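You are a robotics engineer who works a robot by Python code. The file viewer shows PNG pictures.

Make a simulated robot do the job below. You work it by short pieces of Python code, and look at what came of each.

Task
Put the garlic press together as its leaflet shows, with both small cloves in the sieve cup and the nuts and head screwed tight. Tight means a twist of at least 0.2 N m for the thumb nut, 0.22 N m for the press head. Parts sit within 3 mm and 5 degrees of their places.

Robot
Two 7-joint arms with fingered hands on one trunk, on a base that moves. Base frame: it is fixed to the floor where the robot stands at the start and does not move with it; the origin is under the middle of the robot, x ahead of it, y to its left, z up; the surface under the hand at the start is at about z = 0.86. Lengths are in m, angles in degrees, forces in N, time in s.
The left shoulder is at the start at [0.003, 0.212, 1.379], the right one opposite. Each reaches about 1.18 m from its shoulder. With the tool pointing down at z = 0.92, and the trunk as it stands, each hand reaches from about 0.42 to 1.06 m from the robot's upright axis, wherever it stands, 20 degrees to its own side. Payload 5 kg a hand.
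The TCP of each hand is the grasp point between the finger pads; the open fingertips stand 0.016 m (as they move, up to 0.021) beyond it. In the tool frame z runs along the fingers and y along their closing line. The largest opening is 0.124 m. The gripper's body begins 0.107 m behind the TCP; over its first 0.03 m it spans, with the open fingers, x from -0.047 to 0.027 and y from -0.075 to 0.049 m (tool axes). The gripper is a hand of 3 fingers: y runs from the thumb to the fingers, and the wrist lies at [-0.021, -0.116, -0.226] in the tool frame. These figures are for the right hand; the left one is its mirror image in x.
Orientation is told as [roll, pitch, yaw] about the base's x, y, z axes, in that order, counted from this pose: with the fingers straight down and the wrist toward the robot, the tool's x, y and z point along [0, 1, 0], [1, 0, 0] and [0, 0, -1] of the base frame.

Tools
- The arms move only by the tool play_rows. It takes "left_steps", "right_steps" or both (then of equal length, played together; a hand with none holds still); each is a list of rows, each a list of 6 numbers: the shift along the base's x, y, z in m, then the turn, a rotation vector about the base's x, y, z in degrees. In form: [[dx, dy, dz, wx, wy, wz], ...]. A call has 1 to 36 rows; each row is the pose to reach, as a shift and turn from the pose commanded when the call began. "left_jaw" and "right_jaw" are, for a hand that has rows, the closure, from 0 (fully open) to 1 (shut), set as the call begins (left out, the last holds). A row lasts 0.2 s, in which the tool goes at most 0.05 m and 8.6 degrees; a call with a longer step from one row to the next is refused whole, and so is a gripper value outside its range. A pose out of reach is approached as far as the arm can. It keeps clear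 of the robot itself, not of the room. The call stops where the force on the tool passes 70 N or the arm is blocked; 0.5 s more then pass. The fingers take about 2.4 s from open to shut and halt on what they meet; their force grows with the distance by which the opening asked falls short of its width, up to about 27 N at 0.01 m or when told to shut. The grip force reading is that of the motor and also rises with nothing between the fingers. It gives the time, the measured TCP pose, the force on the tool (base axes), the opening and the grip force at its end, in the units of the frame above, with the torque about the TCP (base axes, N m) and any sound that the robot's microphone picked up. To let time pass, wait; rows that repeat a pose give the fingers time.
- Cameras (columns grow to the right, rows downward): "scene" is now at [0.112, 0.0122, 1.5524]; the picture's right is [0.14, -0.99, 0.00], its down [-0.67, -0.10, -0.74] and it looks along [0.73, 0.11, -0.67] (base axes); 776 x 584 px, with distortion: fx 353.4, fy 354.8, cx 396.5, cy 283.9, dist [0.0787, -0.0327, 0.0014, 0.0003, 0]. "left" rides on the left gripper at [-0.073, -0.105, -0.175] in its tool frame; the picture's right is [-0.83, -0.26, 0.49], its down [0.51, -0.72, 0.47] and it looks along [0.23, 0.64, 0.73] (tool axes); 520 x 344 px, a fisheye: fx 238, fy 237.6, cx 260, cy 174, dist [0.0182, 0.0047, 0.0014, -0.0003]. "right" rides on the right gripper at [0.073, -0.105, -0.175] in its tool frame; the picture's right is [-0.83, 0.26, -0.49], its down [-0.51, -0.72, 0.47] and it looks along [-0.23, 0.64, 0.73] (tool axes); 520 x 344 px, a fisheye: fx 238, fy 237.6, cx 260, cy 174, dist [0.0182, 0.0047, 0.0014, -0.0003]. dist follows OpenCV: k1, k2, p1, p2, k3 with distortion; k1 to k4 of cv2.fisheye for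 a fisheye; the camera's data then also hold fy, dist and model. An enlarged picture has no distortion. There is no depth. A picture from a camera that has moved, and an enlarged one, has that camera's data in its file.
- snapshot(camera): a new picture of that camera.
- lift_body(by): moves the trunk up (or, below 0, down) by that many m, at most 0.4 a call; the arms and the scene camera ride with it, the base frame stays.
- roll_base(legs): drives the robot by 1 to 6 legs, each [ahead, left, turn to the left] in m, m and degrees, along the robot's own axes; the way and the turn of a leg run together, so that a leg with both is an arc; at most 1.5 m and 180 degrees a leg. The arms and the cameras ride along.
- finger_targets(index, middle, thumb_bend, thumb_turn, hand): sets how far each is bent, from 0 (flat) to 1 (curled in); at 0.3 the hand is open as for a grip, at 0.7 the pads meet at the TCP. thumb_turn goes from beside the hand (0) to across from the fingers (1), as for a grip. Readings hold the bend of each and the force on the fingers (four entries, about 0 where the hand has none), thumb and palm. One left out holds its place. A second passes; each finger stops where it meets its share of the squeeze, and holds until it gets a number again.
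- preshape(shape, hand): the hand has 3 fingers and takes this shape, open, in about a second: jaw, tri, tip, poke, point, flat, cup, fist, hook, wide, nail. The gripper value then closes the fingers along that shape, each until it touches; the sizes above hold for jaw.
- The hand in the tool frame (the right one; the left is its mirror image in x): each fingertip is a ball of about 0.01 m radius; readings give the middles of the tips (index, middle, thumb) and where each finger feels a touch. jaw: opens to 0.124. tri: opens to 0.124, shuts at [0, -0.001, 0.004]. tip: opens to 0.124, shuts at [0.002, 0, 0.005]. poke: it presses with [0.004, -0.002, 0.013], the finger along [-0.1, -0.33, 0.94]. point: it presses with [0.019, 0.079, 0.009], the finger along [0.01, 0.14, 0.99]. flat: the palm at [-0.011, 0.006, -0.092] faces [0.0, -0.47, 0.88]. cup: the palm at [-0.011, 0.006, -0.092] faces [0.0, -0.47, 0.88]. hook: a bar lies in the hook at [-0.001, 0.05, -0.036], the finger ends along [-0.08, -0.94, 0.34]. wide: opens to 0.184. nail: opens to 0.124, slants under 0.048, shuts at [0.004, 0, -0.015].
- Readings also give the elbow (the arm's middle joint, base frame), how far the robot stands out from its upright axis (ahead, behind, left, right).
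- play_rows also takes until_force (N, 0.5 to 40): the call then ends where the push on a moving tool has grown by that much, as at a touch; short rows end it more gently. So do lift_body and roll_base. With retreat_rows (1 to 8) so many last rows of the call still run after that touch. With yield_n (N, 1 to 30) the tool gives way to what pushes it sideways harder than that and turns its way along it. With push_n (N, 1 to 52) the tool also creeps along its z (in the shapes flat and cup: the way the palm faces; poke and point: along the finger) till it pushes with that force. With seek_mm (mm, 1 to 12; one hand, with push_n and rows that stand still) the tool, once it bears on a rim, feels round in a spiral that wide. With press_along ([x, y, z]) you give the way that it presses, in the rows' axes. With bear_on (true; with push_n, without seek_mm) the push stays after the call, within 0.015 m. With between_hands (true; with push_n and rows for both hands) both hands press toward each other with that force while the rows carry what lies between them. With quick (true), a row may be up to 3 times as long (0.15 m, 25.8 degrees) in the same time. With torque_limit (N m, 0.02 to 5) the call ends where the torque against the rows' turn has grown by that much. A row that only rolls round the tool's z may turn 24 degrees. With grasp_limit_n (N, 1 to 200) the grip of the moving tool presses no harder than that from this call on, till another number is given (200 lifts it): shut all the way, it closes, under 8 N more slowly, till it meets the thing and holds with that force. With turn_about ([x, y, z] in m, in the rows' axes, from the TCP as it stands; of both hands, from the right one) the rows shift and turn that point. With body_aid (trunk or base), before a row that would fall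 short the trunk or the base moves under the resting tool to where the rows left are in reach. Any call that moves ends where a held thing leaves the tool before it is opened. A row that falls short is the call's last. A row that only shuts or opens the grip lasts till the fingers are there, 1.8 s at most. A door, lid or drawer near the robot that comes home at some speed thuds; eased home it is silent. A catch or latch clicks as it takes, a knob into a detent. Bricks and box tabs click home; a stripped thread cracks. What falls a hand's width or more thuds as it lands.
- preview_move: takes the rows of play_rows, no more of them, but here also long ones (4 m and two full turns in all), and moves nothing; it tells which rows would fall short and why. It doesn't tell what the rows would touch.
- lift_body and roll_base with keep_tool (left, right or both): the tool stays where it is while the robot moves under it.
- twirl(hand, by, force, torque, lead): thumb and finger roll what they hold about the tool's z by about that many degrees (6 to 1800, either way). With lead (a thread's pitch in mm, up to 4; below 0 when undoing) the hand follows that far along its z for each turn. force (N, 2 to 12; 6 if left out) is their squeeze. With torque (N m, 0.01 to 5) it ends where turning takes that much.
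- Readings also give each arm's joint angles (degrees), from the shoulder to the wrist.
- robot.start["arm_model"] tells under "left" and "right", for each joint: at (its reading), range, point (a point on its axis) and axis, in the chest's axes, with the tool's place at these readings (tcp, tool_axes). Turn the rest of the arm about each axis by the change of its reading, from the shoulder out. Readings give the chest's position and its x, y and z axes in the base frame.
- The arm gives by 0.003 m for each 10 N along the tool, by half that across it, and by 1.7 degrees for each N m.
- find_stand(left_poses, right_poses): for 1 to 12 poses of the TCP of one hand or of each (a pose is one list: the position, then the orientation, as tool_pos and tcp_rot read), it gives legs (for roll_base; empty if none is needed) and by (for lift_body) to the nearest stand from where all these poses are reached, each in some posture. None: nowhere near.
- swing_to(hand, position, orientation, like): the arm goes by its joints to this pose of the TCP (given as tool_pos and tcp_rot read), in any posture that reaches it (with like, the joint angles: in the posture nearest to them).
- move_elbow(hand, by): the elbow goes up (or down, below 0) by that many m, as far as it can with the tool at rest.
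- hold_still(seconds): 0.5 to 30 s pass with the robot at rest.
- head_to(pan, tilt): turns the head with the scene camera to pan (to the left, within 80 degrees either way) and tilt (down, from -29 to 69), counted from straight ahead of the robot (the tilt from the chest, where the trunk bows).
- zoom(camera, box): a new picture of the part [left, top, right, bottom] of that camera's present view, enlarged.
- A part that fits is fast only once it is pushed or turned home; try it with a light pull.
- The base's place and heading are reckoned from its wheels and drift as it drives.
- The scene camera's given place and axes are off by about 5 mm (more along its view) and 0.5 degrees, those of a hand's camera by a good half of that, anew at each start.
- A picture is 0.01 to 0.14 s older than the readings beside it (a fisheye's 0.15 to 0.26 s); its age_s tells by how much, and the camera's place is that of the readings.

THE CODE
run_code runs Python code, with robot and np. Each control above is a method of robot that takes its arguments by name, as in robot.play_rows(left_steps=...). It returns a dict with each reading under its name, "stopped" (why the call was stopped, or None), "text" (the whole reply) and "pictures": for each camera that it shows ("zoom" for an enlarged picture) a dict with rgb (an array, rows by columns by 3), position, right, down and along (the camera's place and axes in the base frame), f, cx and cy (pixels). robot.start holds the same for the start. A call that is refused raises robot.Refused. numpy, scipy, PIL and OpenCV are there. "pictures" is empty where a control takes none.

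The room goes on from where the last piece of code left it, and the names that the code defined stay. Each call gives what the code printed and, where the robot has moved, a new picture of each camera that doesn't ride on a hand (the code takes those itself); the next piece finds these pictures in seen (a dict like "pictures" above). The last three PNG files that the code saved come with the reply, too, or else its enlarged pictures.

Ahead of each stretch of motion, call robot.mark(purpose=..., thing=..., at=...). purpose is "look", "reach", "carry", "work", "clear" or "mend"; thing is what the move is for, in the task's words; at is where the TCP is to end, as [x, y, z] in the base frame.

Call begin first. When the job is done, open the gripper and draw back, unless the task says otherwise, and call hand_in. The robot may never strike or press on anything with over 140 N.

Request:
begin()

```text
The code runs in /workdir/runs/start0.
time: 0.0
left_tool_pos: [0.5716, 0.45, 1.1847]
left_tcp_rot: [0.0, 0.0, 0.1]
left_contact_force: [-0.1, 0.0, -0.1]
left_moment: [0.01, 0.0, -0.01]
left_grip_width: 0.1238
left_grasp_force: 0.1
left_shape: jaw
left_bend: [0.3, 0.3, 0.3, 0.97]
left_finger forces: [0.0, 0.0, 0.1, 0.0, 0.1, 0.0]
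left_fingertips: [[-0.0089, 0.0707, 0.0035], [0.0164, 0.0711, 0.0051], [0.0004, -0.0722, 0.0018]]
left_joint angles: [30.5, 42.7, 11.3, 119.8, 46.0, -105.8, 12.7]
left_elbow: [0.176, 0.5405, 1.0757]
right_tool_pos: [0.6906, -0.0682, 1.0916]
right_tcp_rot: [0.0, 0.0, 0.0]
right_contact_force: [-1.5, -1.1, 0.6]
right_moment: [0.0, 0.01, 0.03]
right_grip_width: 0.1236
right_grasp_force: 0.0
right_shape: jaw
right_bend: [0.3, 0.3, 0.3, 0.97]
right_finger forces: [0.1, 0.1, 0.0, 0.0, 0.0, 0.0]
right_fingertips: [[0.009, 0.071, 0.0039], [-0.0162, 0.0723, 0.0057], [0.0002, -0.0717, 0.0022]]
right_joint angles: [61.7, 32.2, -53.2, 110.0, 33.5, -93.8, 55.2]
right_elbow: [0.3586, -0.4422, 1.1534]
trunk travel left (down, up): [-0.563, 0.0]
robot x, y, heading: [-0.0001, 0.0001, -0.0]
stands out: [0.786, 0.26, 0.63, 0.533]
chest position: [-0.0159, 0.0004, 1.3806]
chest axes: [[0.9931, 0.0, -0.1172], [0.0, 1.0, 0.0], [0.1172, 0.0, 0.9931]]
head pan, tilt: [8.2, 42.4]
at 0 s; pictures: scene
```

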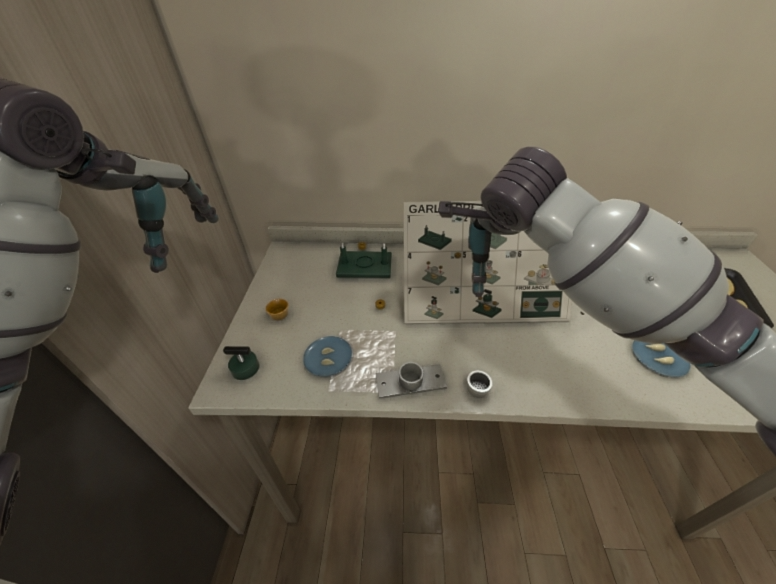

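```python
from PIL import Image
import cv2
print(robot.start.keys())
def save(p,name,scale=1):
    im=Image.fromarray(p['rgb'].astype(np.uint8))
    if scale!=1: im=im.resize((int(im.width*scale),int(im.height*scale)),Image.LANCZOS)
    im.save(name)
r=robot.zoom(camera='scene',box=[395,195,575,330]); p=r['pictures']['zoom']; print({k:v for k,v in p.items() if k!='rgb'},p['rgb'].shape); save(p,'a.png')
r=robot.zoom(camera='scene',box=[210,220,430,410]); save(r['pictures']['zoom'],'b.png')
r=robot.snapshot(camera='right'); p=r['pictures']['right'];print({k:v for k,v in p.items() if k!='rgb'}); save(p,'c.png',2)
print(robot.start['arm_model'])
```

```text
dict_keys(['stopped', 'text', 'time', 'left_tool_pos', 'left_tcp_rot', 'left_contact_force', 'left_moment', 'left_grip_width', 'left_grasp_force', 'left_shape', 'left_bend', 'left_finger forces', 'left_fingertips', 'left_joint angles', 'left_elbow', 'right_tool_pos', 'right_tcp_rot', 'right_contact_force', 'right_moment', 'right_grip_width', 'right_grasp_force', 'right_shape', 'right_bend', 'right_finger forces', 'right_fingertips', 'right_joint angles', 'right_elbow', 'trunk travel left (down, up)', 'robot x, y, heading', 'stands out', 'chest position', 'chest axes', 'head pan, tilt', 'pictures', 'arm_model'])
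{'position': array([0.112 , 0.0122, 1.5524]), 'right': array([ 0.1423, -0.9898,  0.    ]), 'down': array([-0.667 , -0.0959, -0.7388]), 'along': array([ 0.7313,  0.1051, -0.6739]), 'f': 1538.0, 'cx': 9.6, 'cy': 383.9, 'age_s': 0.041} (584, 776, 3)
{'position': array([0.5855, 0.0046, 1.2669]), 'right': array([ 0.2601, -0.8314,  0.4911]), 'down': array([-0.7217, -0.5053, -0.4731]), 'along': array([ 0.6414, -0.2313, -0.7315]), 'f': 238.0, 'cx': 260.0, 'cy': 174.0, 'fy': 237.6, 'dist': array([ 0.0182,  0.0047,  0.0014, -0.0003]), 'model': 'fisheye', 'age_s': 0.193}
{'left': {'at': [30.48, 42.72, 11.34, 119.79, 46.04, -105.84, 12.71], 'range': [[-66.0, 170.0], [-23.0, 147.0], [-147.0, 147.0], [2.0, 144.0], [-164.0, 164.0], [-115.0, 115.0], [-172.0, 172.0]], 'point': [[0.02, 0.1279, 0.0], [0.02, 0.2117, 0.0], [0.0735, 0.3091, -0.0909], [0.2262, 0.5414, -0.2809], [0.3208, 0.5352, -0.1702], [0.4678, 0.4717, 0.0838], [0.5058, 0.4717, 0.0441]], 'axis': [[0.0, -1.0, 0.0], [0.8618, 0.0, 0.5072], [-0.3727, -0.6784, 0.6332], [0.5068, -0.7204, -0.4735], [-0.4894, 0.2117, -0.8459], [-0.1591, -0.9755, -0.1521], [-0.6913, 0.0001, 0.7226]], 'slides': [False, False, False, False, False, False, False], 'tcp': [0.6092, 0.4503, -0.1266], 'tool_axes': [[0.0001, 1.0, 0.0], [0.9931, -0.0001, 0.1172], [0.1172, 0.0, -0.9931]]}, 'right': {'at': [61.69, 32.18, -53.24, 109.96, 33.48, -93.84, 55.19], 'range': [[-66.0, 170.0], [-23.0, 147.0], [-147.0, 147.0], [2.0, 144.0], [-164.0, 164.0], [-115.0, 115.0], [-172.0, 172.0]], 'point': [[0.02, -0.128, 0.0], [0.02, -0.2117, 0.0], [0.1269, -0.2882, -0.0576], [0.4001, -0.4422, -0.1804], [0.485, -0.3361, -0.1275], [0.5948, -0.0901, 0.0053], [0.6328, -0.0901, -0.0345]], 'axis': [[0.0, -1.0, 0.0], [-0.4742, 0.0, -0.8804], [0.7451, -0.5326, -0.4014], [0.0993, -0.5065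, 0.8565], [0.3655, 0.8192, 0.4421], [0.5934, -0.5709, 0.5674], [0.6911, -0.0001, -0.7228]], 'slides': [False, False, False, False, False, False, False], 'tcp': [0.7361, -0.0688, -0.2051], 'tool_axes': [[0.0001, 1.0, 0.0], [0.9931, -0.0001, 0.1169], [0.1169, 0.0, -0.9931]]}}
at 0 s; pictures: a.png, b.png, c.png
```

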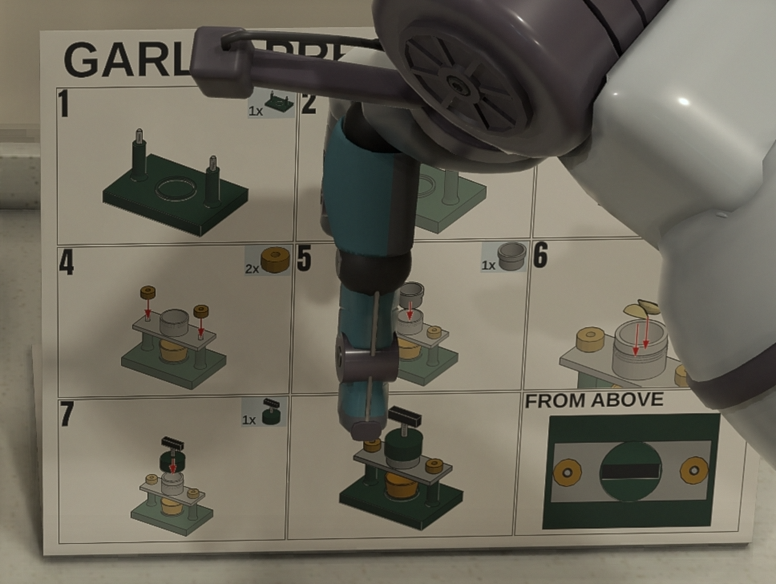

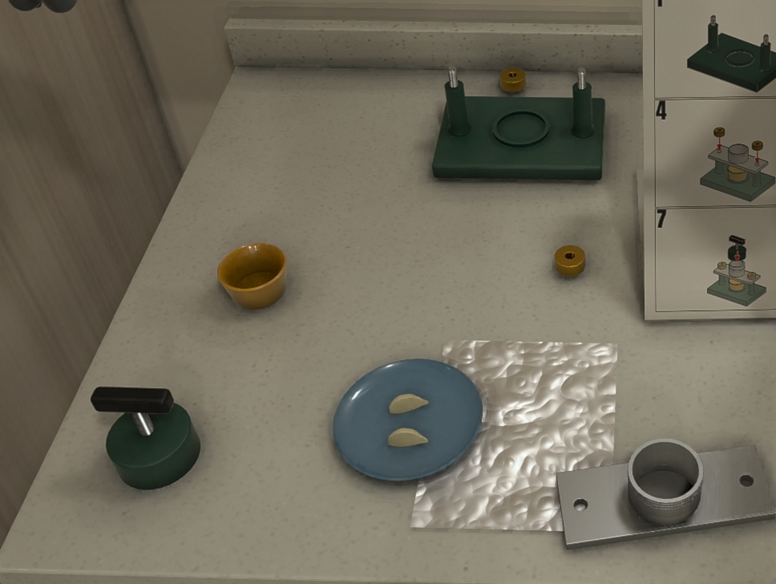

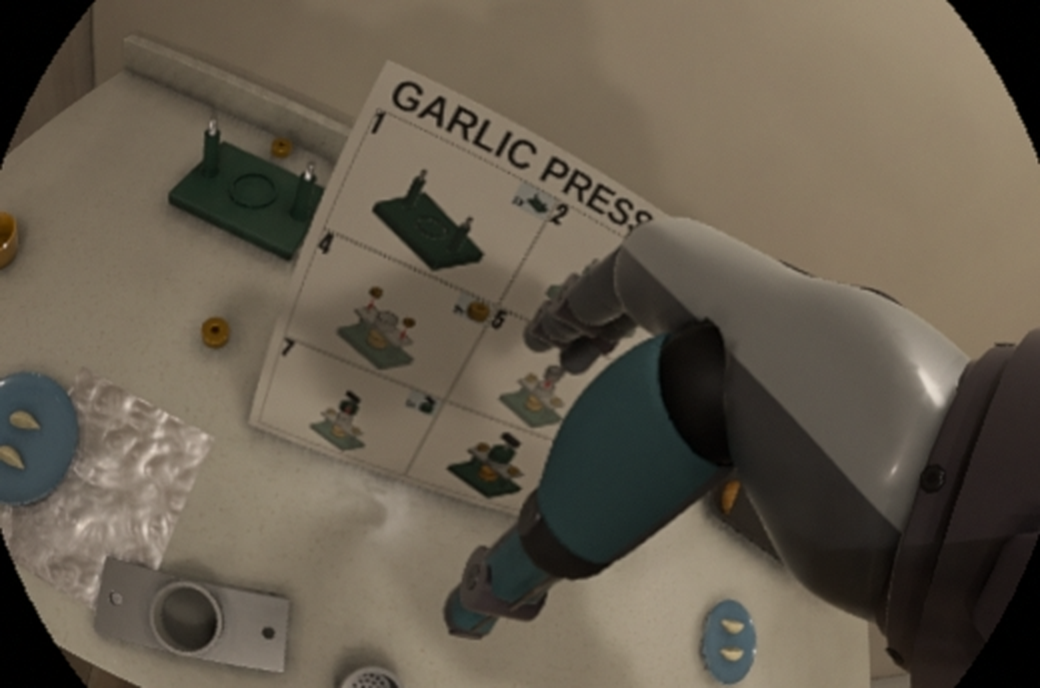

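```python
r=robot.snapshot(camera='left'); p=r['pictures']['left'];print({k:v for k,v in p.items() if k!='rgb'}); save(p,'a.png',2)
r=robot.zoom(camera='scene',box=[600,250,776,390]); save(r['pictures']['zoom'],'b.png')
r=robot.zoom(camera='scene',box=[370,330,500,420]); save(r['pictures']['zoom'],'c.png')
```

```text
{'position': array([0.4687, 0.3753, 1.3587]), 'right': array([-0.2606, -0.8304, -0.4925]), 'down': array([-0.7224,  0.5061, -0.4711]), 'along': array([ 0.6405,  0.2331, -0.7318]), 'f': 238.0, 'cx': 260.0, 'cy': 174.0, 'fy': 237.6, 'dist': array([ 0.0182,  0.0047,  0.0014, -0.0003]), 'model': 'fisheye', 'age_s': 0.167}
at 0 s; pictures: a.png, b.png, c.png
```

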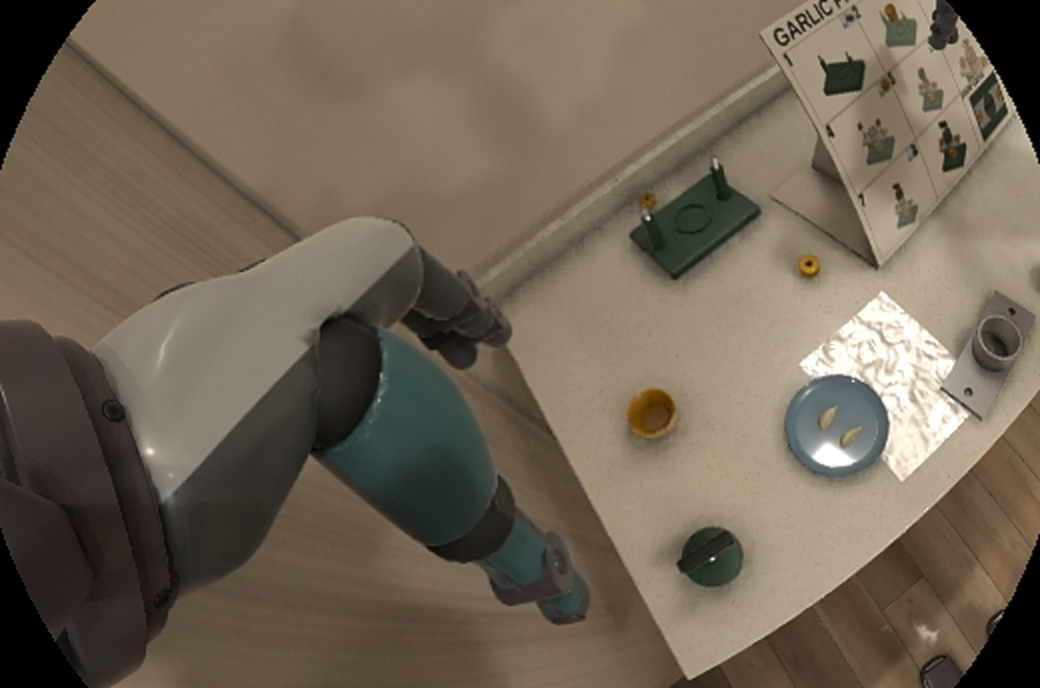

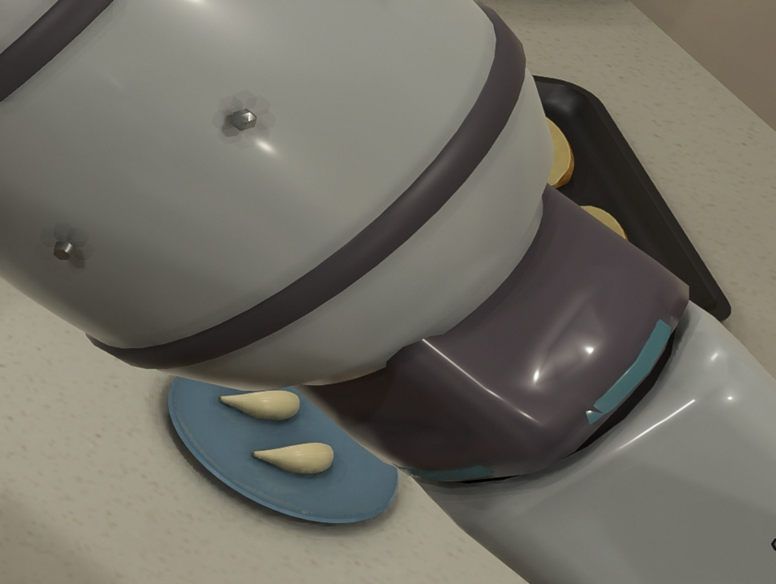

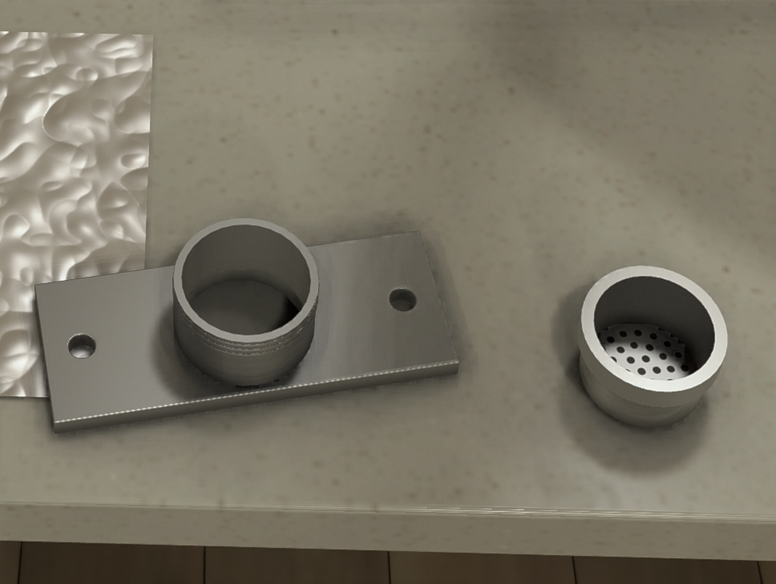

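```python
r=robot.zoom(camera='left',box=[400,0,520,110]); save(r['pictures']['zoom'],'a.png')
r=robot.zoom(camera='scene',box=[400,245,490,322]); save(r['pictures']['zoom'],'b.png')
r=robot.zoom(camera='scene',box=[480,245,570,322]); save(r['pictures']['zoom'],'c.png')
```

```text
at 0 s; pictures: a.png, b.png, c.png
```

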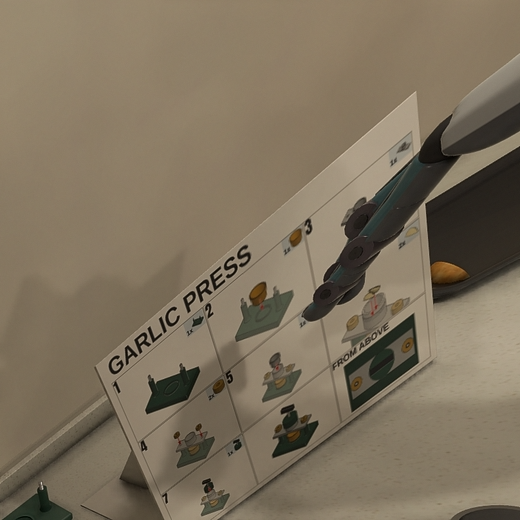

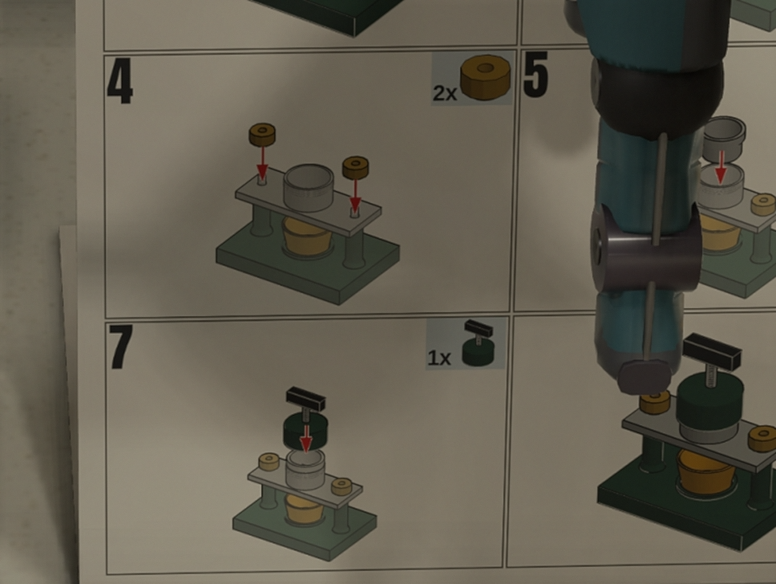

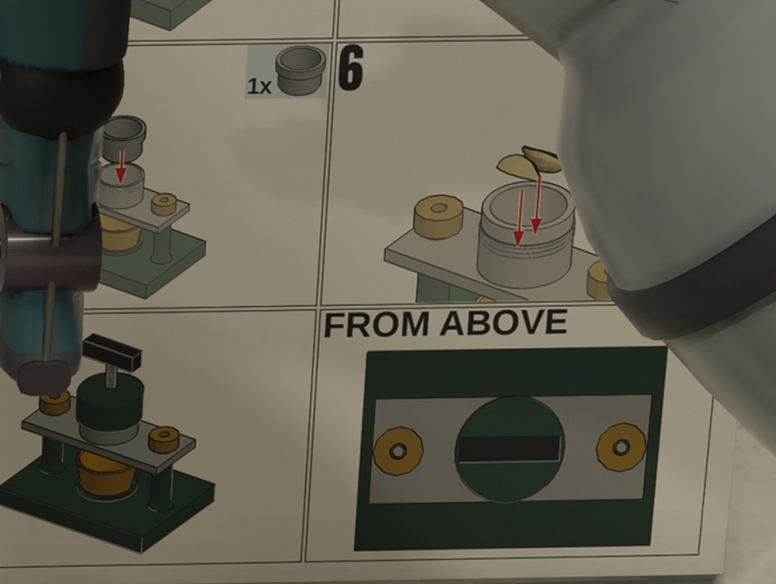

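```python
from scipy.spatial.transform import Rotation as Rot
from scipy.optimize import least_squares
from PIL import ImageDraw
np.set_printoptions(precision=4,suppress=True)
def ray(p,u,v):
    f=p['f']; fy=p.get('fy',f); 
    K=np.array([[f,0,p['cx']],[0,fy,p['cy']],[0,0,1.]])
    pt=np.array([[[u,v]]],float)
    if p.get('model')=='fisheye':
        x,y=cv2.fisheye.undistortPoints(pt,K,np.array(p['dist'],float))[0,0]
    elif 'dist' in p:
        x,y=cv2.undistortPoints(pt,K,np.array(p['dist'],float))[0,0]
    else:
        x,y=(u-p['cx'])/f,(v-p['cy'])/fy
    d=x*np.array(p['right'])+y*np.array(p['down'])+np.array(p['along'])
    return np.array(p['position']),d/np.linalg.norm(d)
def onz(p,u,v,z):
    o,d=ray(p,u,v); return o+d*(z-o[2])/d[2]
def proj(p,X):
    X=np.atleast_2d(np.array(X,float))-np.array(p['position'])
    c=np.stack([X@np.array(p['right']),X@np.array(p['down']),X@np.array(p['along'])],1)
    f=p['f']; fy=p.get('fy',f)
    K=np.array([[f,0,p['cx']],[0,fy,p['cy']],[0,0,1.]])
    if p.get('model')=='fisheye':
        return cv2.fisheye.projectPoints(c.reshape(-1,1,3),np.zeros(3),np.zeros(3),K,np.array(p['dist'],float))[0].reshape(-1,2)
    if 'dist' in p:
        return cv2.projectPoints(c.reshape(-1,1,3),np.zeros(3),np.zeros(3),K,np.array(p['dist'],float))[0].reshape(-1,2)
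    return np.stack([f*c[:,0]/c[:,2]+p['cx'],fy*c[:,1]/c[:,2]+p['cy']],1)
def tri(obs):
    A=np.zeros((3,3));b=np.zeros(3);rs=[]
    for p,u,v in obs:
        o,d=ray(p,u,v); M=np.eye(3)-np.outer(d,d); A+=M;b+=M@o; rs.append((o,M))
    X=np.linalg.solve(A,b)
    return X,[round(float(np.linalg.norm(M@(X-o))),4) for o,M in rs]
def snap(c): return robot.snapshot(camera=c)['pictures'][c]
def zoom(c,box): return robot.zoom(camera=c,box=[int(round(b)) for b in box])['pictures']['zoom']
def zoomat(c,X,half,p=None):
    if p is None: p=snap(c)
    u,v=proj(p,X)[0]; H,W=p['rgb'].shape[:2]
    if c=='scene': hw,hh=half*W/H,half
    else: hw,hh=half,half
    u=min(max(u,hw),W-hw); v=min(max(v,hh),H-hh)
    return zoom(c,[u-hw,v-hh,u+hw,v+hh])
def grid(p,name,step=50,scale=1):
    im=Image.fromarray(p['rgb'].astype(np.uint8))
    if scale!=1: im=im.resize((int(im.width*scale),int(im.height*scale)),Image.LANCZOS)
    d=ImageDraw.Draw(im)
    for x in range(0,p['rgb'].shape[1],step):
        d.line([(x*scale,0),(x*scale,8)],fill=(255,0,0)); d.text((x*scale+2,8),str(x),fill=(255,255,0))
    for y in range(0,p['rgb'].shape[0],step):
        d.line([(0,y*scale),(8,y*scale)],fill=(255,0,0)); d.text((10,y*scale),str(y),fill=(255,255,0))
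    im.save(name)
S0=snap('scene');L0=snap('left');R0=snap('right')
print({k:v for k,v in S0.items() if k!='rgb'})
B_s=zoom('scene',[315,225,412,298]); save(B_s,'a.png')
B_l=zoom('left',[305,65,395,155]); save(B_l,'b.png')
B_r=zoom('right',[80,50,170,140]); save(B_r,'c.png')
```

```text
{'position': array([0.112 , 0.0122, 1.5524]), 'right': array([ 0.1423, -0.9898,  0.    ]), 'down': array([-0.667 , -0.0959, -0.7388]), 'along': array([ 0.7313,  0.1051, -0.6739]), 'f': 353.4, 'cx': 396.5, 'cy': 283.9, 'fy': 354.8, 'dist': array([ 0.0787, -0.0327,  0.0014,  0.0003,  0.    ]), 'model': 'radial', 'age_s': 0.041}
at 0 s; pictures: a.png, b.png, c.png
```

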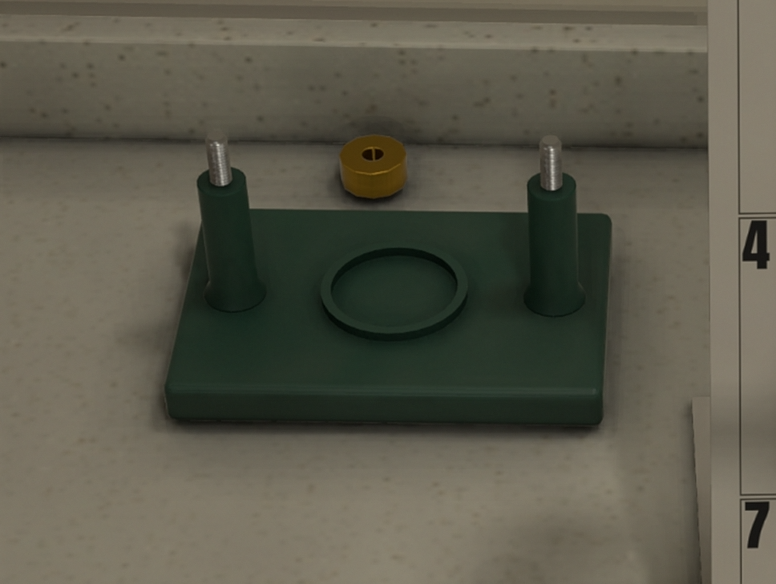

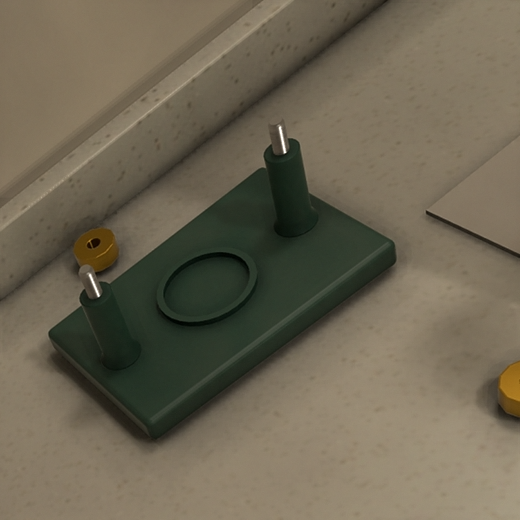

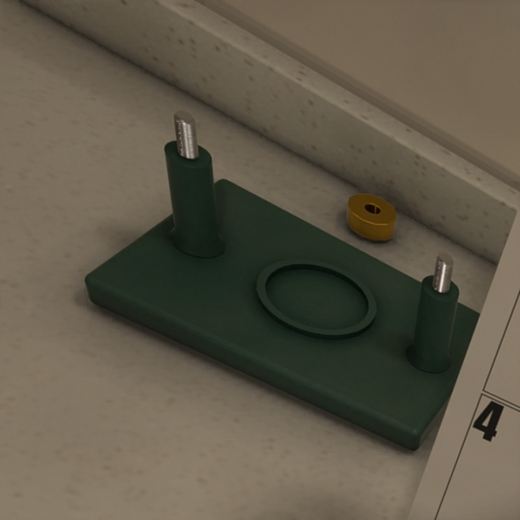

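```python
pts={
'studL_top':[(B_s,217,139),(B_l,85,269),(B_r,183,115)],
'studR_top':[(B_s,551,141),(B_l,276,124),(B_r,445,259)],
'postL_sh':[(B_s,221.5,179),(B_l,95,292),(B_r,188,153)],
'postR_sh':[(B_s,551.5,185),(B_l,282,149),(B_r,440,288)],
'ring':[(B_s,394,290),(B_l,207,285),(B_r,317,297)],
'nutfar':[(B_s,373,153.5),(B_l,93.5,243),(B_r,372.5,209)],
'FL_top':[(B_s,166,388),(B_l,148,425),(B_r,86,280)],
'FR_top':[(B_s,602,392),(B_l,395,243),(B_r,418,435)],
'BL_top':[(B_l,49,331),(B_r,224,180)],
'BR_top':[(B_s,610,215),(B_l,262,168)],
'FL_bot':[(B_s,169,417),(B_l,153,437),(B_r,91,302)],
}
for k,o in pts.items(): print(k,*tri(o))
P_s=zoom('scene',[365,345,505,410]); P_l=zoom('left',[445,135,520,215]); P_r=zoom('right',[40,250,210,344])
save(P_s,'a.png');save(P_l,'b.png');save(P_r,'c.png')
```

```text
studL_top [0.917  0.2892 0.9501] [0.0031, 0.0017, 0.0026]
studR_top [0.9353 0.17   0.9469] [0.0036, 0.0013, 0.0031]
postL_sh [0.9172 0.2891 0.9313] [0.0029, 0.0018, 0.0031]
postR_sh [0.9344 0.1697 0.9288] [0.0028, 0.0019, 0.0035]
ring [0.9246 0.2295 0.8809] [0.0027, 0.0018, 0.003]
nutfar [1.0193 0.2591 0.872 ] [0.0033, 0.0015, 0.0033]
FL_top [0.8613 0.3008 0.8766] [0.0028, 0.0021, 0.0034]
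FR_top [0.8833 0.1439 0.8747] [0.0034, 0.002, 0.0038]
BL_top [0.9679 0.315  0.8749] [0.002, 0.002]
BR_top [0.9995 0.1567 0.8682] [0.001, 0.001]
FL_bot [0.8614 0.3008 0.8631] [0.0021, 0.0029, 0.0041]
at 0 s; pictures: a.png, b.png, c.png
```

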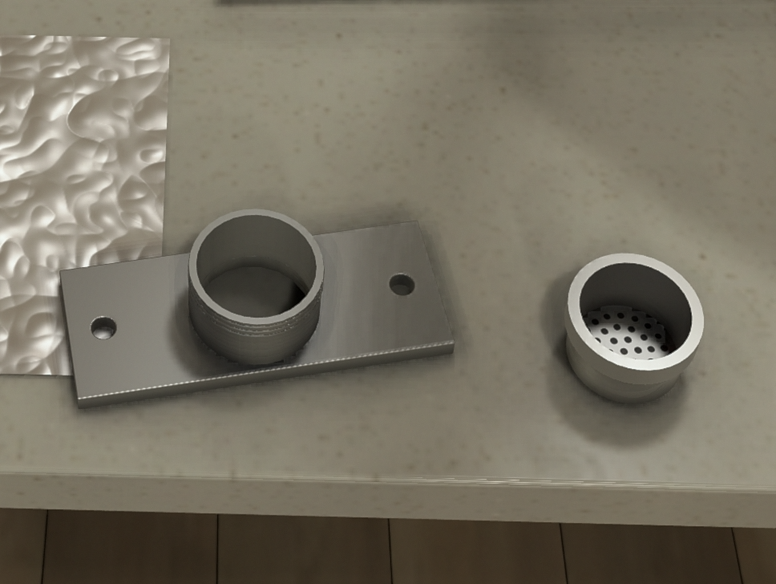

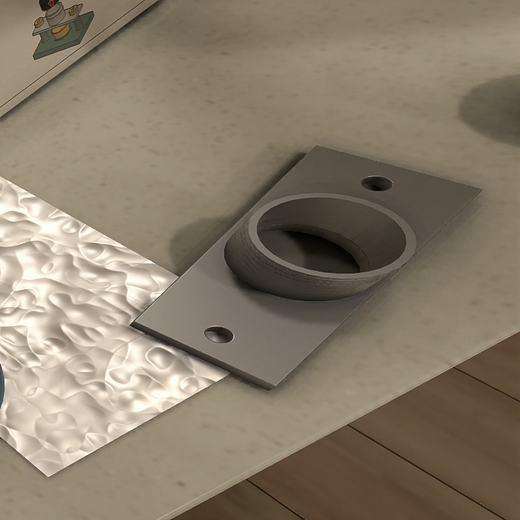

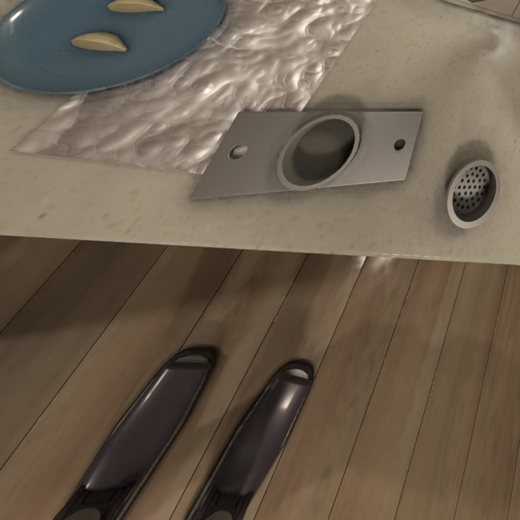

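```python
W_s=zoom('scene',[215,285,355,390]); W_l=zoom('left',[295,175,455,325]); N_r=zoom('right',[0,100,130,260])
save(W_s,'a.png');save(W_l,'b.png');save(N_r,'c.png')
```

```text
at 0 s; pictures: a.png, b.png, c.png
```

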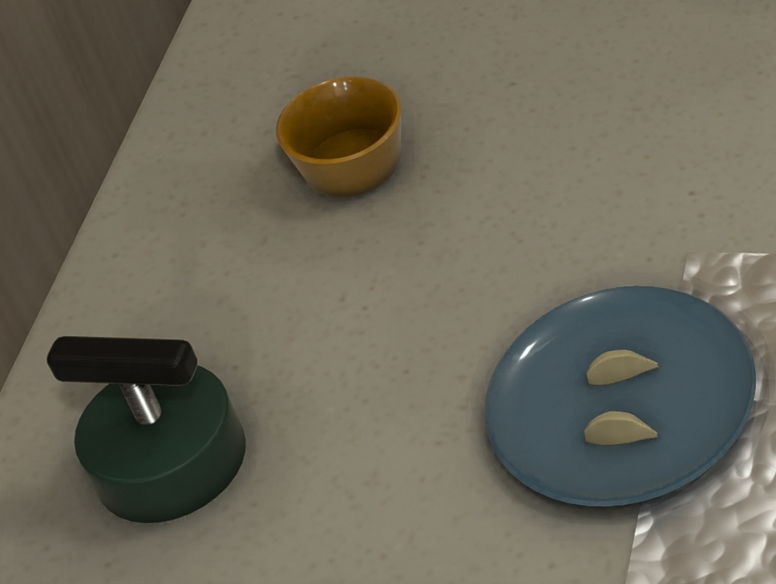

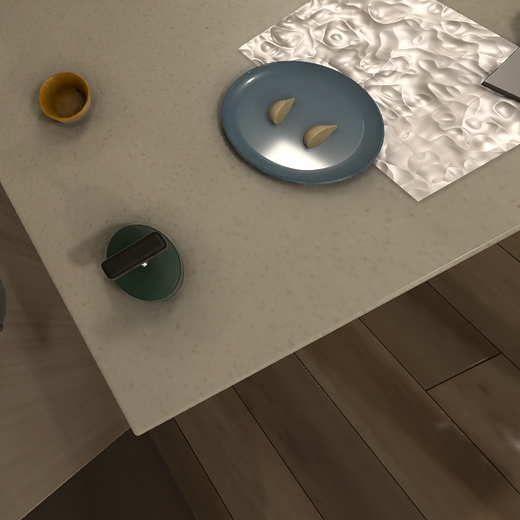

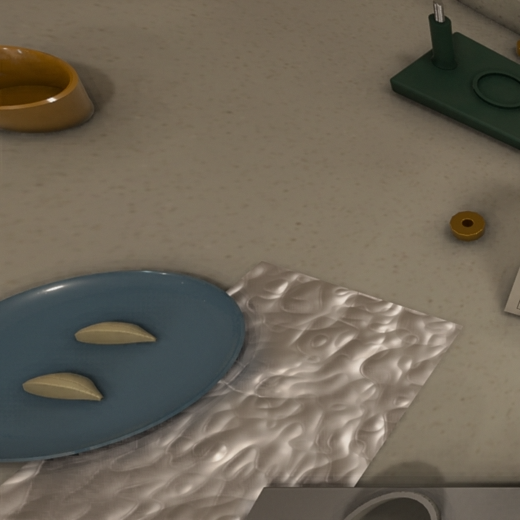

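```python
def panel(ps,name,cols=2,size=520):
    ims=[Image.fromarray(p['rgb'].astype(np.uint8)) for p in ps]
    W=max(i.width for i in ims);H=max(i.height for i in ims)
    rows=(len(ims)+cols-1)//cols
    out=Image.new('RGB',(W*cols,H*rows))
    for k,i in enumerate(ims): out.paste(i,((k%cols)*W,(k//cols)*H))
    out.save(name)
bowl_s=zoom('scene',[245,284,309,333]); bowl_l=zoom('left',[305,186,349,230])
head_s=zoom('scene',[210,338,274,387]); head_l=zoom('left',[330,254,380,304])
nut_s=zoom('scene',[348,280,412,329]); nut_l=zoom('left',[382,110,426,154]); nut_r=zoom('right',[86,144,130,188])
panel([bowl_s,bowl_l],'a.png');panel([head_s,head_l],'b.png');panel([nut_s,nut_l,nut_r],'c.png')
```

```text
at 0 s; pictures: a.png, b.png, c.png
```

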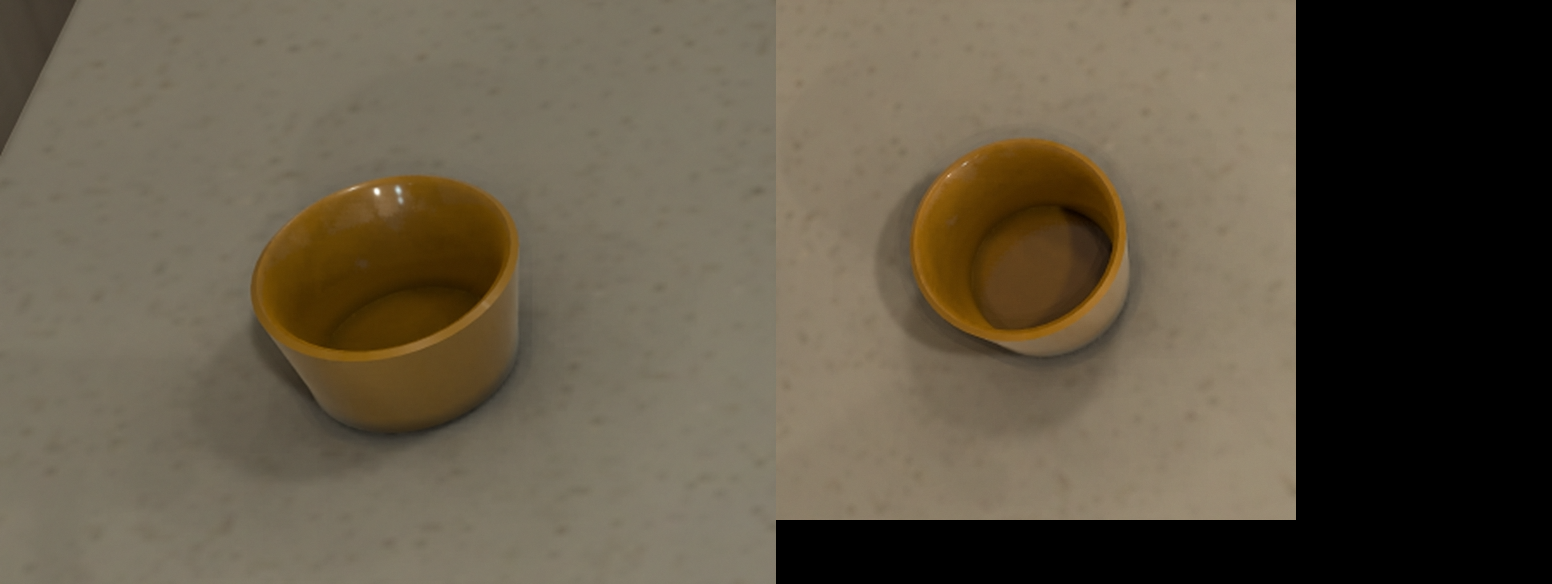

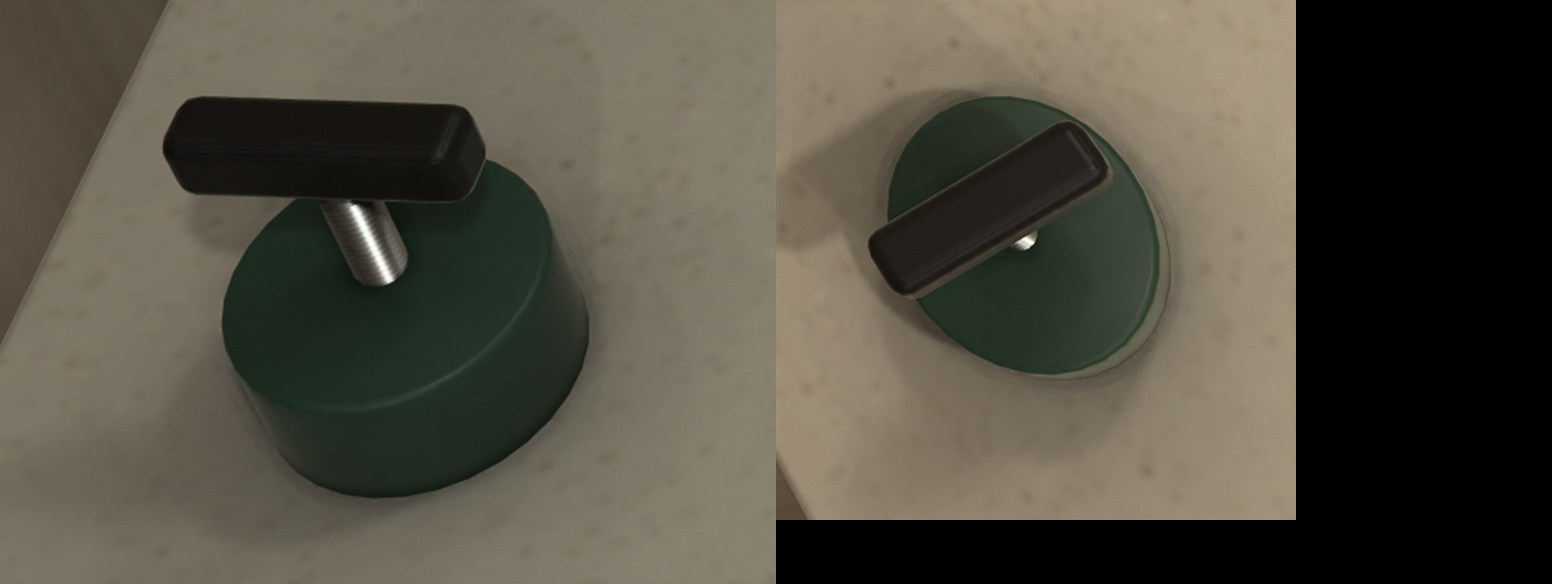

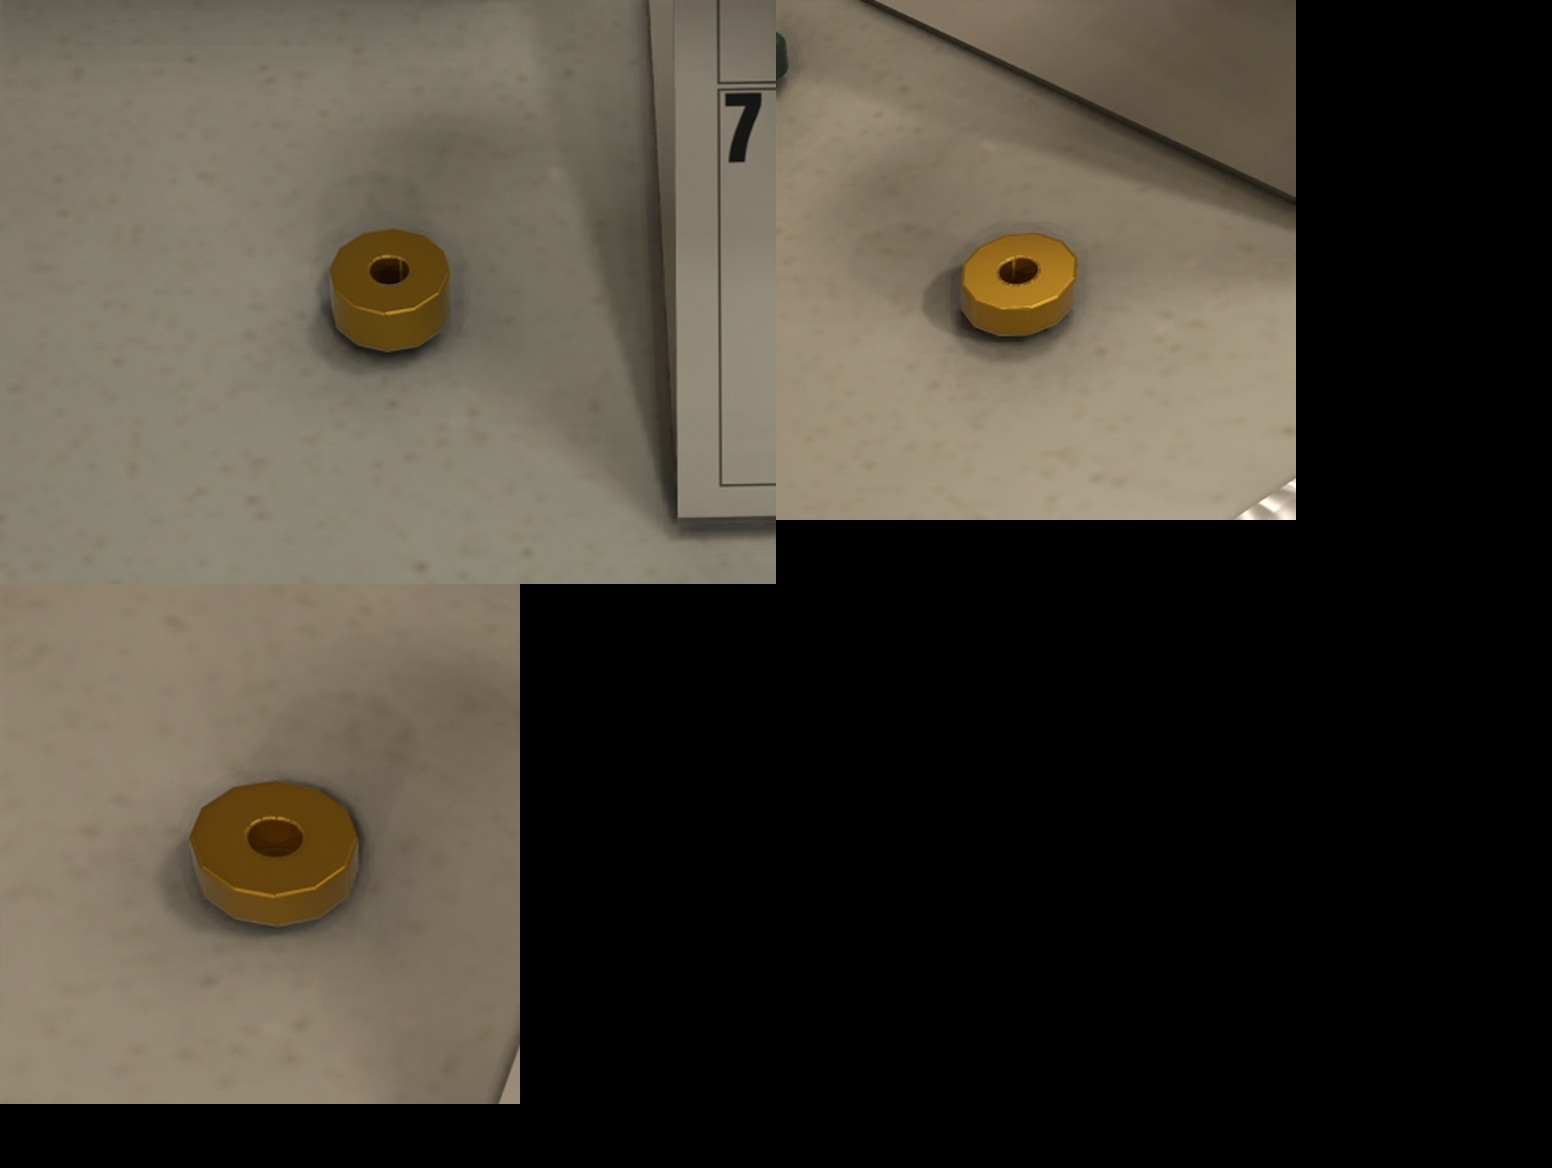

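```python
for p in [S0,B_s,P_s,W_s,bowl_s,head_s,nut_s]: p['cam']='scene'
for p in [L0,B_l,P_l,W_l,bowl_l,head_l,nut_l]: p['cam']='left'
for p in [R0,B_r,P_r,N_r,nut_r]: p['cam']='right'
_snap=snap;_zoom=zoom
def snap(c):
    p=robot.snapshot(camera=c)['pictures'][c]; p['cam']=c; return p
def zoom(c,box):
    p=robot.zoom(camera=c,box=[int(round(b)) for b in box])['pictures']['zoom']; p['cam']=c; return p
CAL={c:np.zeros(6) for c in ['scene','left','right']}
def cor(p,cal=None):
    c=(cal or CAL)[p['cam']]
    M=np.stack([p['right'],p['down'],p['along']],1)
    U,_,Vt=np.linalg.svd(M); M=U@Vt
    M2=M@Rot.from_rotvec(c[3:]).as_matrix()
    q=dict(p); q['position']=np.array(p['position'])+M@c[:3]; q['right'],q['down'],q['along']=M2.T
    return q
pts.update({
'nutnear':[(nut_s,389.5,269.5),(nut_l,243,270),(nut_r,275,252)],
'holeL':[(P_s,103.5,327.5),(P_l,219,334.5),(P_r,238.5,152)],
'holeR':[(P_s,401.5,284),(P_l,376.5,183),(P_r,399.5,144.5)],
'plBL':[(P_s,60,270.5),(P_l,131,323),(P_r,240,111)],
'plBR':[(P_s,417,221),(P_l,316,145.5),(P_r,423,111)],
'plFR':[(P_s,453,342),(P_l,482,189),(P_r,406,181)],
'plFL':[(P_s,78,398),(P_l,275,386),(P_r,190,200)],
'foilBR':[(P_s,170,39),(N_r,460,326)],
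'foilBL':[(W_s,686,253),(W_l,238,51),(N_r,260,262)],
'foilFL':[(W_l,418,200.5),(P_l,49,477),(P_r,12,151)],
'clove1tip':[(W_s,658,366),(W_l,294.5,98),(N_r,157,339.5)],
'clove2tip':[(W_s,658,435.5),(W_l,337,126),(N_r,103,399)],
'leafBL':[(nut_s,677,517),(N_r,505,312)],
})
for k,o in pts.items(): print(k,*tri(o))
samez=[['studL_top','studR_top'],['postL_sh','postR_sh'],['FL_top','FR_top','BL_top','BR_top'],['nutfar','nutnear'],['holeL','holeR','plBL','plBR','plFR','plFL'],['foilBR','foilBL','foilFL']]
def BA(pts,samez,fixz={},extra=None,sig=0.0005):
    names=list(pts); X0=np.array([tri([(cor(p),u,v) for p,u,v in pts[k]])[0] for k in names])
    cams=['scene','left','right']
    # precompute local rays
    loc={}
    for k in names:
        L=[]
        for p,u,v in pts[k]:
            o,d=ray(p,u,v); M=np.stack([p['right'],p['down'],p['along']],1); U,_,Vt=np.linalg.svd(M); M=U@Vt
            L.append((p['cam'],o,M,M.T@d))
        loc[k]=L
    def res(x):
        cal={c:x[6*i:6*i+6] for i,c in enumerate(cams)}; Rm={c:Rot.from_rotvec(cal[c][3:]).as_matrix() for c in cams}
        X=dict(zip(names,x[18:].reshape(-1,3))); r=[]
        for k in names:
            for c,o,M,dl in loc[k]:
                d=M@Rm[c]@dl; w=X[k]-(o+M@cal[c][:3]); dist=np.linalg.norm(w)
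                r+=list((w-d*(d@w))/(sig*max(dist,0.25)/0.6))
        for g in samez:
            m=np.mean([X[k][2] for k in g]); r+=[(X[k][2]-m)/0.0003 for k in g]
        for k,(z,s) in fixz.items(): r.append((X[k][2]-z)/s)
        if extra: r+=extra(X)
        for c in cams:
            s=1 if c=='scene' else 0.55
            r+=list(cal[c][:3]/(np.array([0.003,0.003,0.005])*s))+list(cal[c][3:]/(np.radians(0.35)*s))
        return np.array(r)
    x0=np.r_[np.concatenate([CAL[c] for c in cams]),X0.ravel()]
    s=least_squares(res,x0,loss='soft_l1',f_scale=2,x_scale=0.001)
    cal={c:s.x[6*i:6*i+6] for i,c in enumerate(cams)}
    return cal,dict(zip(names,s.x[18:].reshape(-1,3))),s
cal,X,s=BA(pts,samez,{'foilBR':(0.8605,0.003)})
for c in cal: print(c,cal[c][:3],np.degrees(cal[c][3:]))
CAL.update(cal)
for k in X: print(k,X[k],tri([(cor(p),u,v) for p,u,v in pts[k]])[1])
print(np.linalg.norm(X['studL_top']-X['studR_top']),np.linalg.norm(X['holeL']-X['holeR']))
```

```text
studL_top [0.917  0.2892 0.9501] [0.0031, 0.0017, 0.0026]
studR_top [0.9353 0.17   0.9469] [0.0036, 0.0013, 0.0031]
postL_sh [0.9172 0.2891 0.9313] [0.0029, 0.0018, 0.0031]
postR_sh [0.9344 0.1697 0.9288] [0.0028, 0.0019, 0.0035]
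ring [0.9246 0.2295 0.8809] [0.0027, 0.0018, 0.003]
nutfar [1.0193 0.2591 0.872 ] [0.0033, 0.0015, 0.0033]
FL_top [0.8613 0.3008 0.8766] [0.0028, 0.0021, 0.0034]
FR_top [0.8833 0.1439 0.8747] [0.0034, 0.002, 0.0038]
BL_top [0.9679 0.315  0.8749] [0.002, 0.002]
BR_top [0.9995 0.1567 0.8682] [0.001, 0.001]
FL_bot [0.8614 0.3008 0.8631] [0.0021, 0.0029, 0.0041]
nutnear [0.7657 0.1525 0.8752] [0.0023, 0.003, 0.0037]
holeL [0.5316 0.1022 0.8694] [0.0013, 0.0049, 0.0043]
holeR [ 0.5688 -0.0122  0.8682] [0.0017, 0.0056, 0.005]
plBL [0.5554 0.1246 0.8673] [0.0016, 0.0043, 0.0041]
plBR [ 0.6008 -0.0168  0.8665] [0.0017, 0.0051, 0.0047]
plFR [ 0.5454 -0.0345  0.8683] [0.001, 0.0062, 0.0056]
plFL [0.5004 0.1062 0.869 ] [0.0009, 0.0051, 0.0045]
foilBR [0.6787 0.0972 0.8715] [0.0013, 0.0013]
foilBL [0.6682 0.2391 0.8616] [0.0018, 0.0027, 0.0033]
foilFL [0.5023 0.2177 0.8646] [0.003, 0.0024, 0.0053]
clove1tip [0.6032 0.2327 0.8673] [0.0011, 0.0035, 0.0032]
clove2tip [0.5688 0.2231 0.8674] [0.001, 0.0037, 0.0034]
leafBL [0.7037 0.0772 0.8747] [0.0003, 0.0003]
scene [0.0012 0.0003 0.0039] [-0.0659 -0.2009 -0.1302]
left [-0.0003  0.0009 -0.0036] [0.1176 0.2173 0.3259]
right [ 0.0001 -0.0004  0.0033] [ 0.2807 -0.0749  0.0271]
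studL_top [0.9138 0.2878 0.952 ] [0.0007, 0.0001, 0.0006]
studR_top [0.9282 0.1689 0.9518] [0.0007, 0.0008, 0.0001]
postL_sh [0.9136 0.2875 0.9335] [0.0002, 0.0003, 0.0002]
postR_sh [0.9278 0.1686 0.9334] [0.0002, 0.0004, 0.0003]
ring [0.9198 0.2282 0.8848] [0.0005, 0.0001, 0.0005]
nutfar [1.0121 0.2572 0.8772] [0.0001, 0.0001, 0.0001]
FL_top [0.8587 0.2994 0.8784] [0.0004, 0.0, 0.0004]
FR_top [0.8784 0.1434 0.8785] [0.0007, 0.0007, 0.0001]
BL_top [0.9644 0.312  0.8785] [0.0001, 0.0001]
BR_top [0.9838 0.1572 0.8785] [0.0003, 0.0003]
FL_bot [0.8591 0.2994 0.8646] [0.0007, 0.0011, 0.0009]
nutnear [0.7634 0.1519 0.8773] [0.0002, 0.0001, 0.0003]
holeL [0.5311 0.1018 0.8684] [0.0001, 0.0001, 0.0]
holeR [ 0.5678 -0.012   0.8684] [0.0003, 0.0003, 0.0003]
plBL [0.5547 0.1242 0.868 ] [0.0005, 0.0005, 0.0]
plBR [ 0.5997 -0.0161  0.8683] [0.0004, 0.0004, 0.0006]
plFR [ 0.5443 -0.0347  0.8683] [0.0006, 0.0006, 0.0009]
plFL [0.4997 0.1058 0.8682] [0.0004, 0.0002, 0.0005]
foilBR [0.6846 0.1009 0.8616] [0.0011, 0.0011]
foilBL [0.6675 0.2384 0.8614] [0.0006, 0.0008, 0.0004]
foilFL [0.5004 0.2167 0.8616] [0.0004, 0.0003, 0.0001]
clove1tip [0.6029 0.2322 0.8667] [0.0006, 0.0004, 0.0004]
clove2tip [0.5685 0.2227 0.8664] [0.0002, 0.0002, 0.0002]
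leafBL [0.7093 0.079  0.8666] [0.0006, 0.0006]
0.11983658240375672 0.11961438295407109
at 0 s; pictures: none, as the robot has not moved
```

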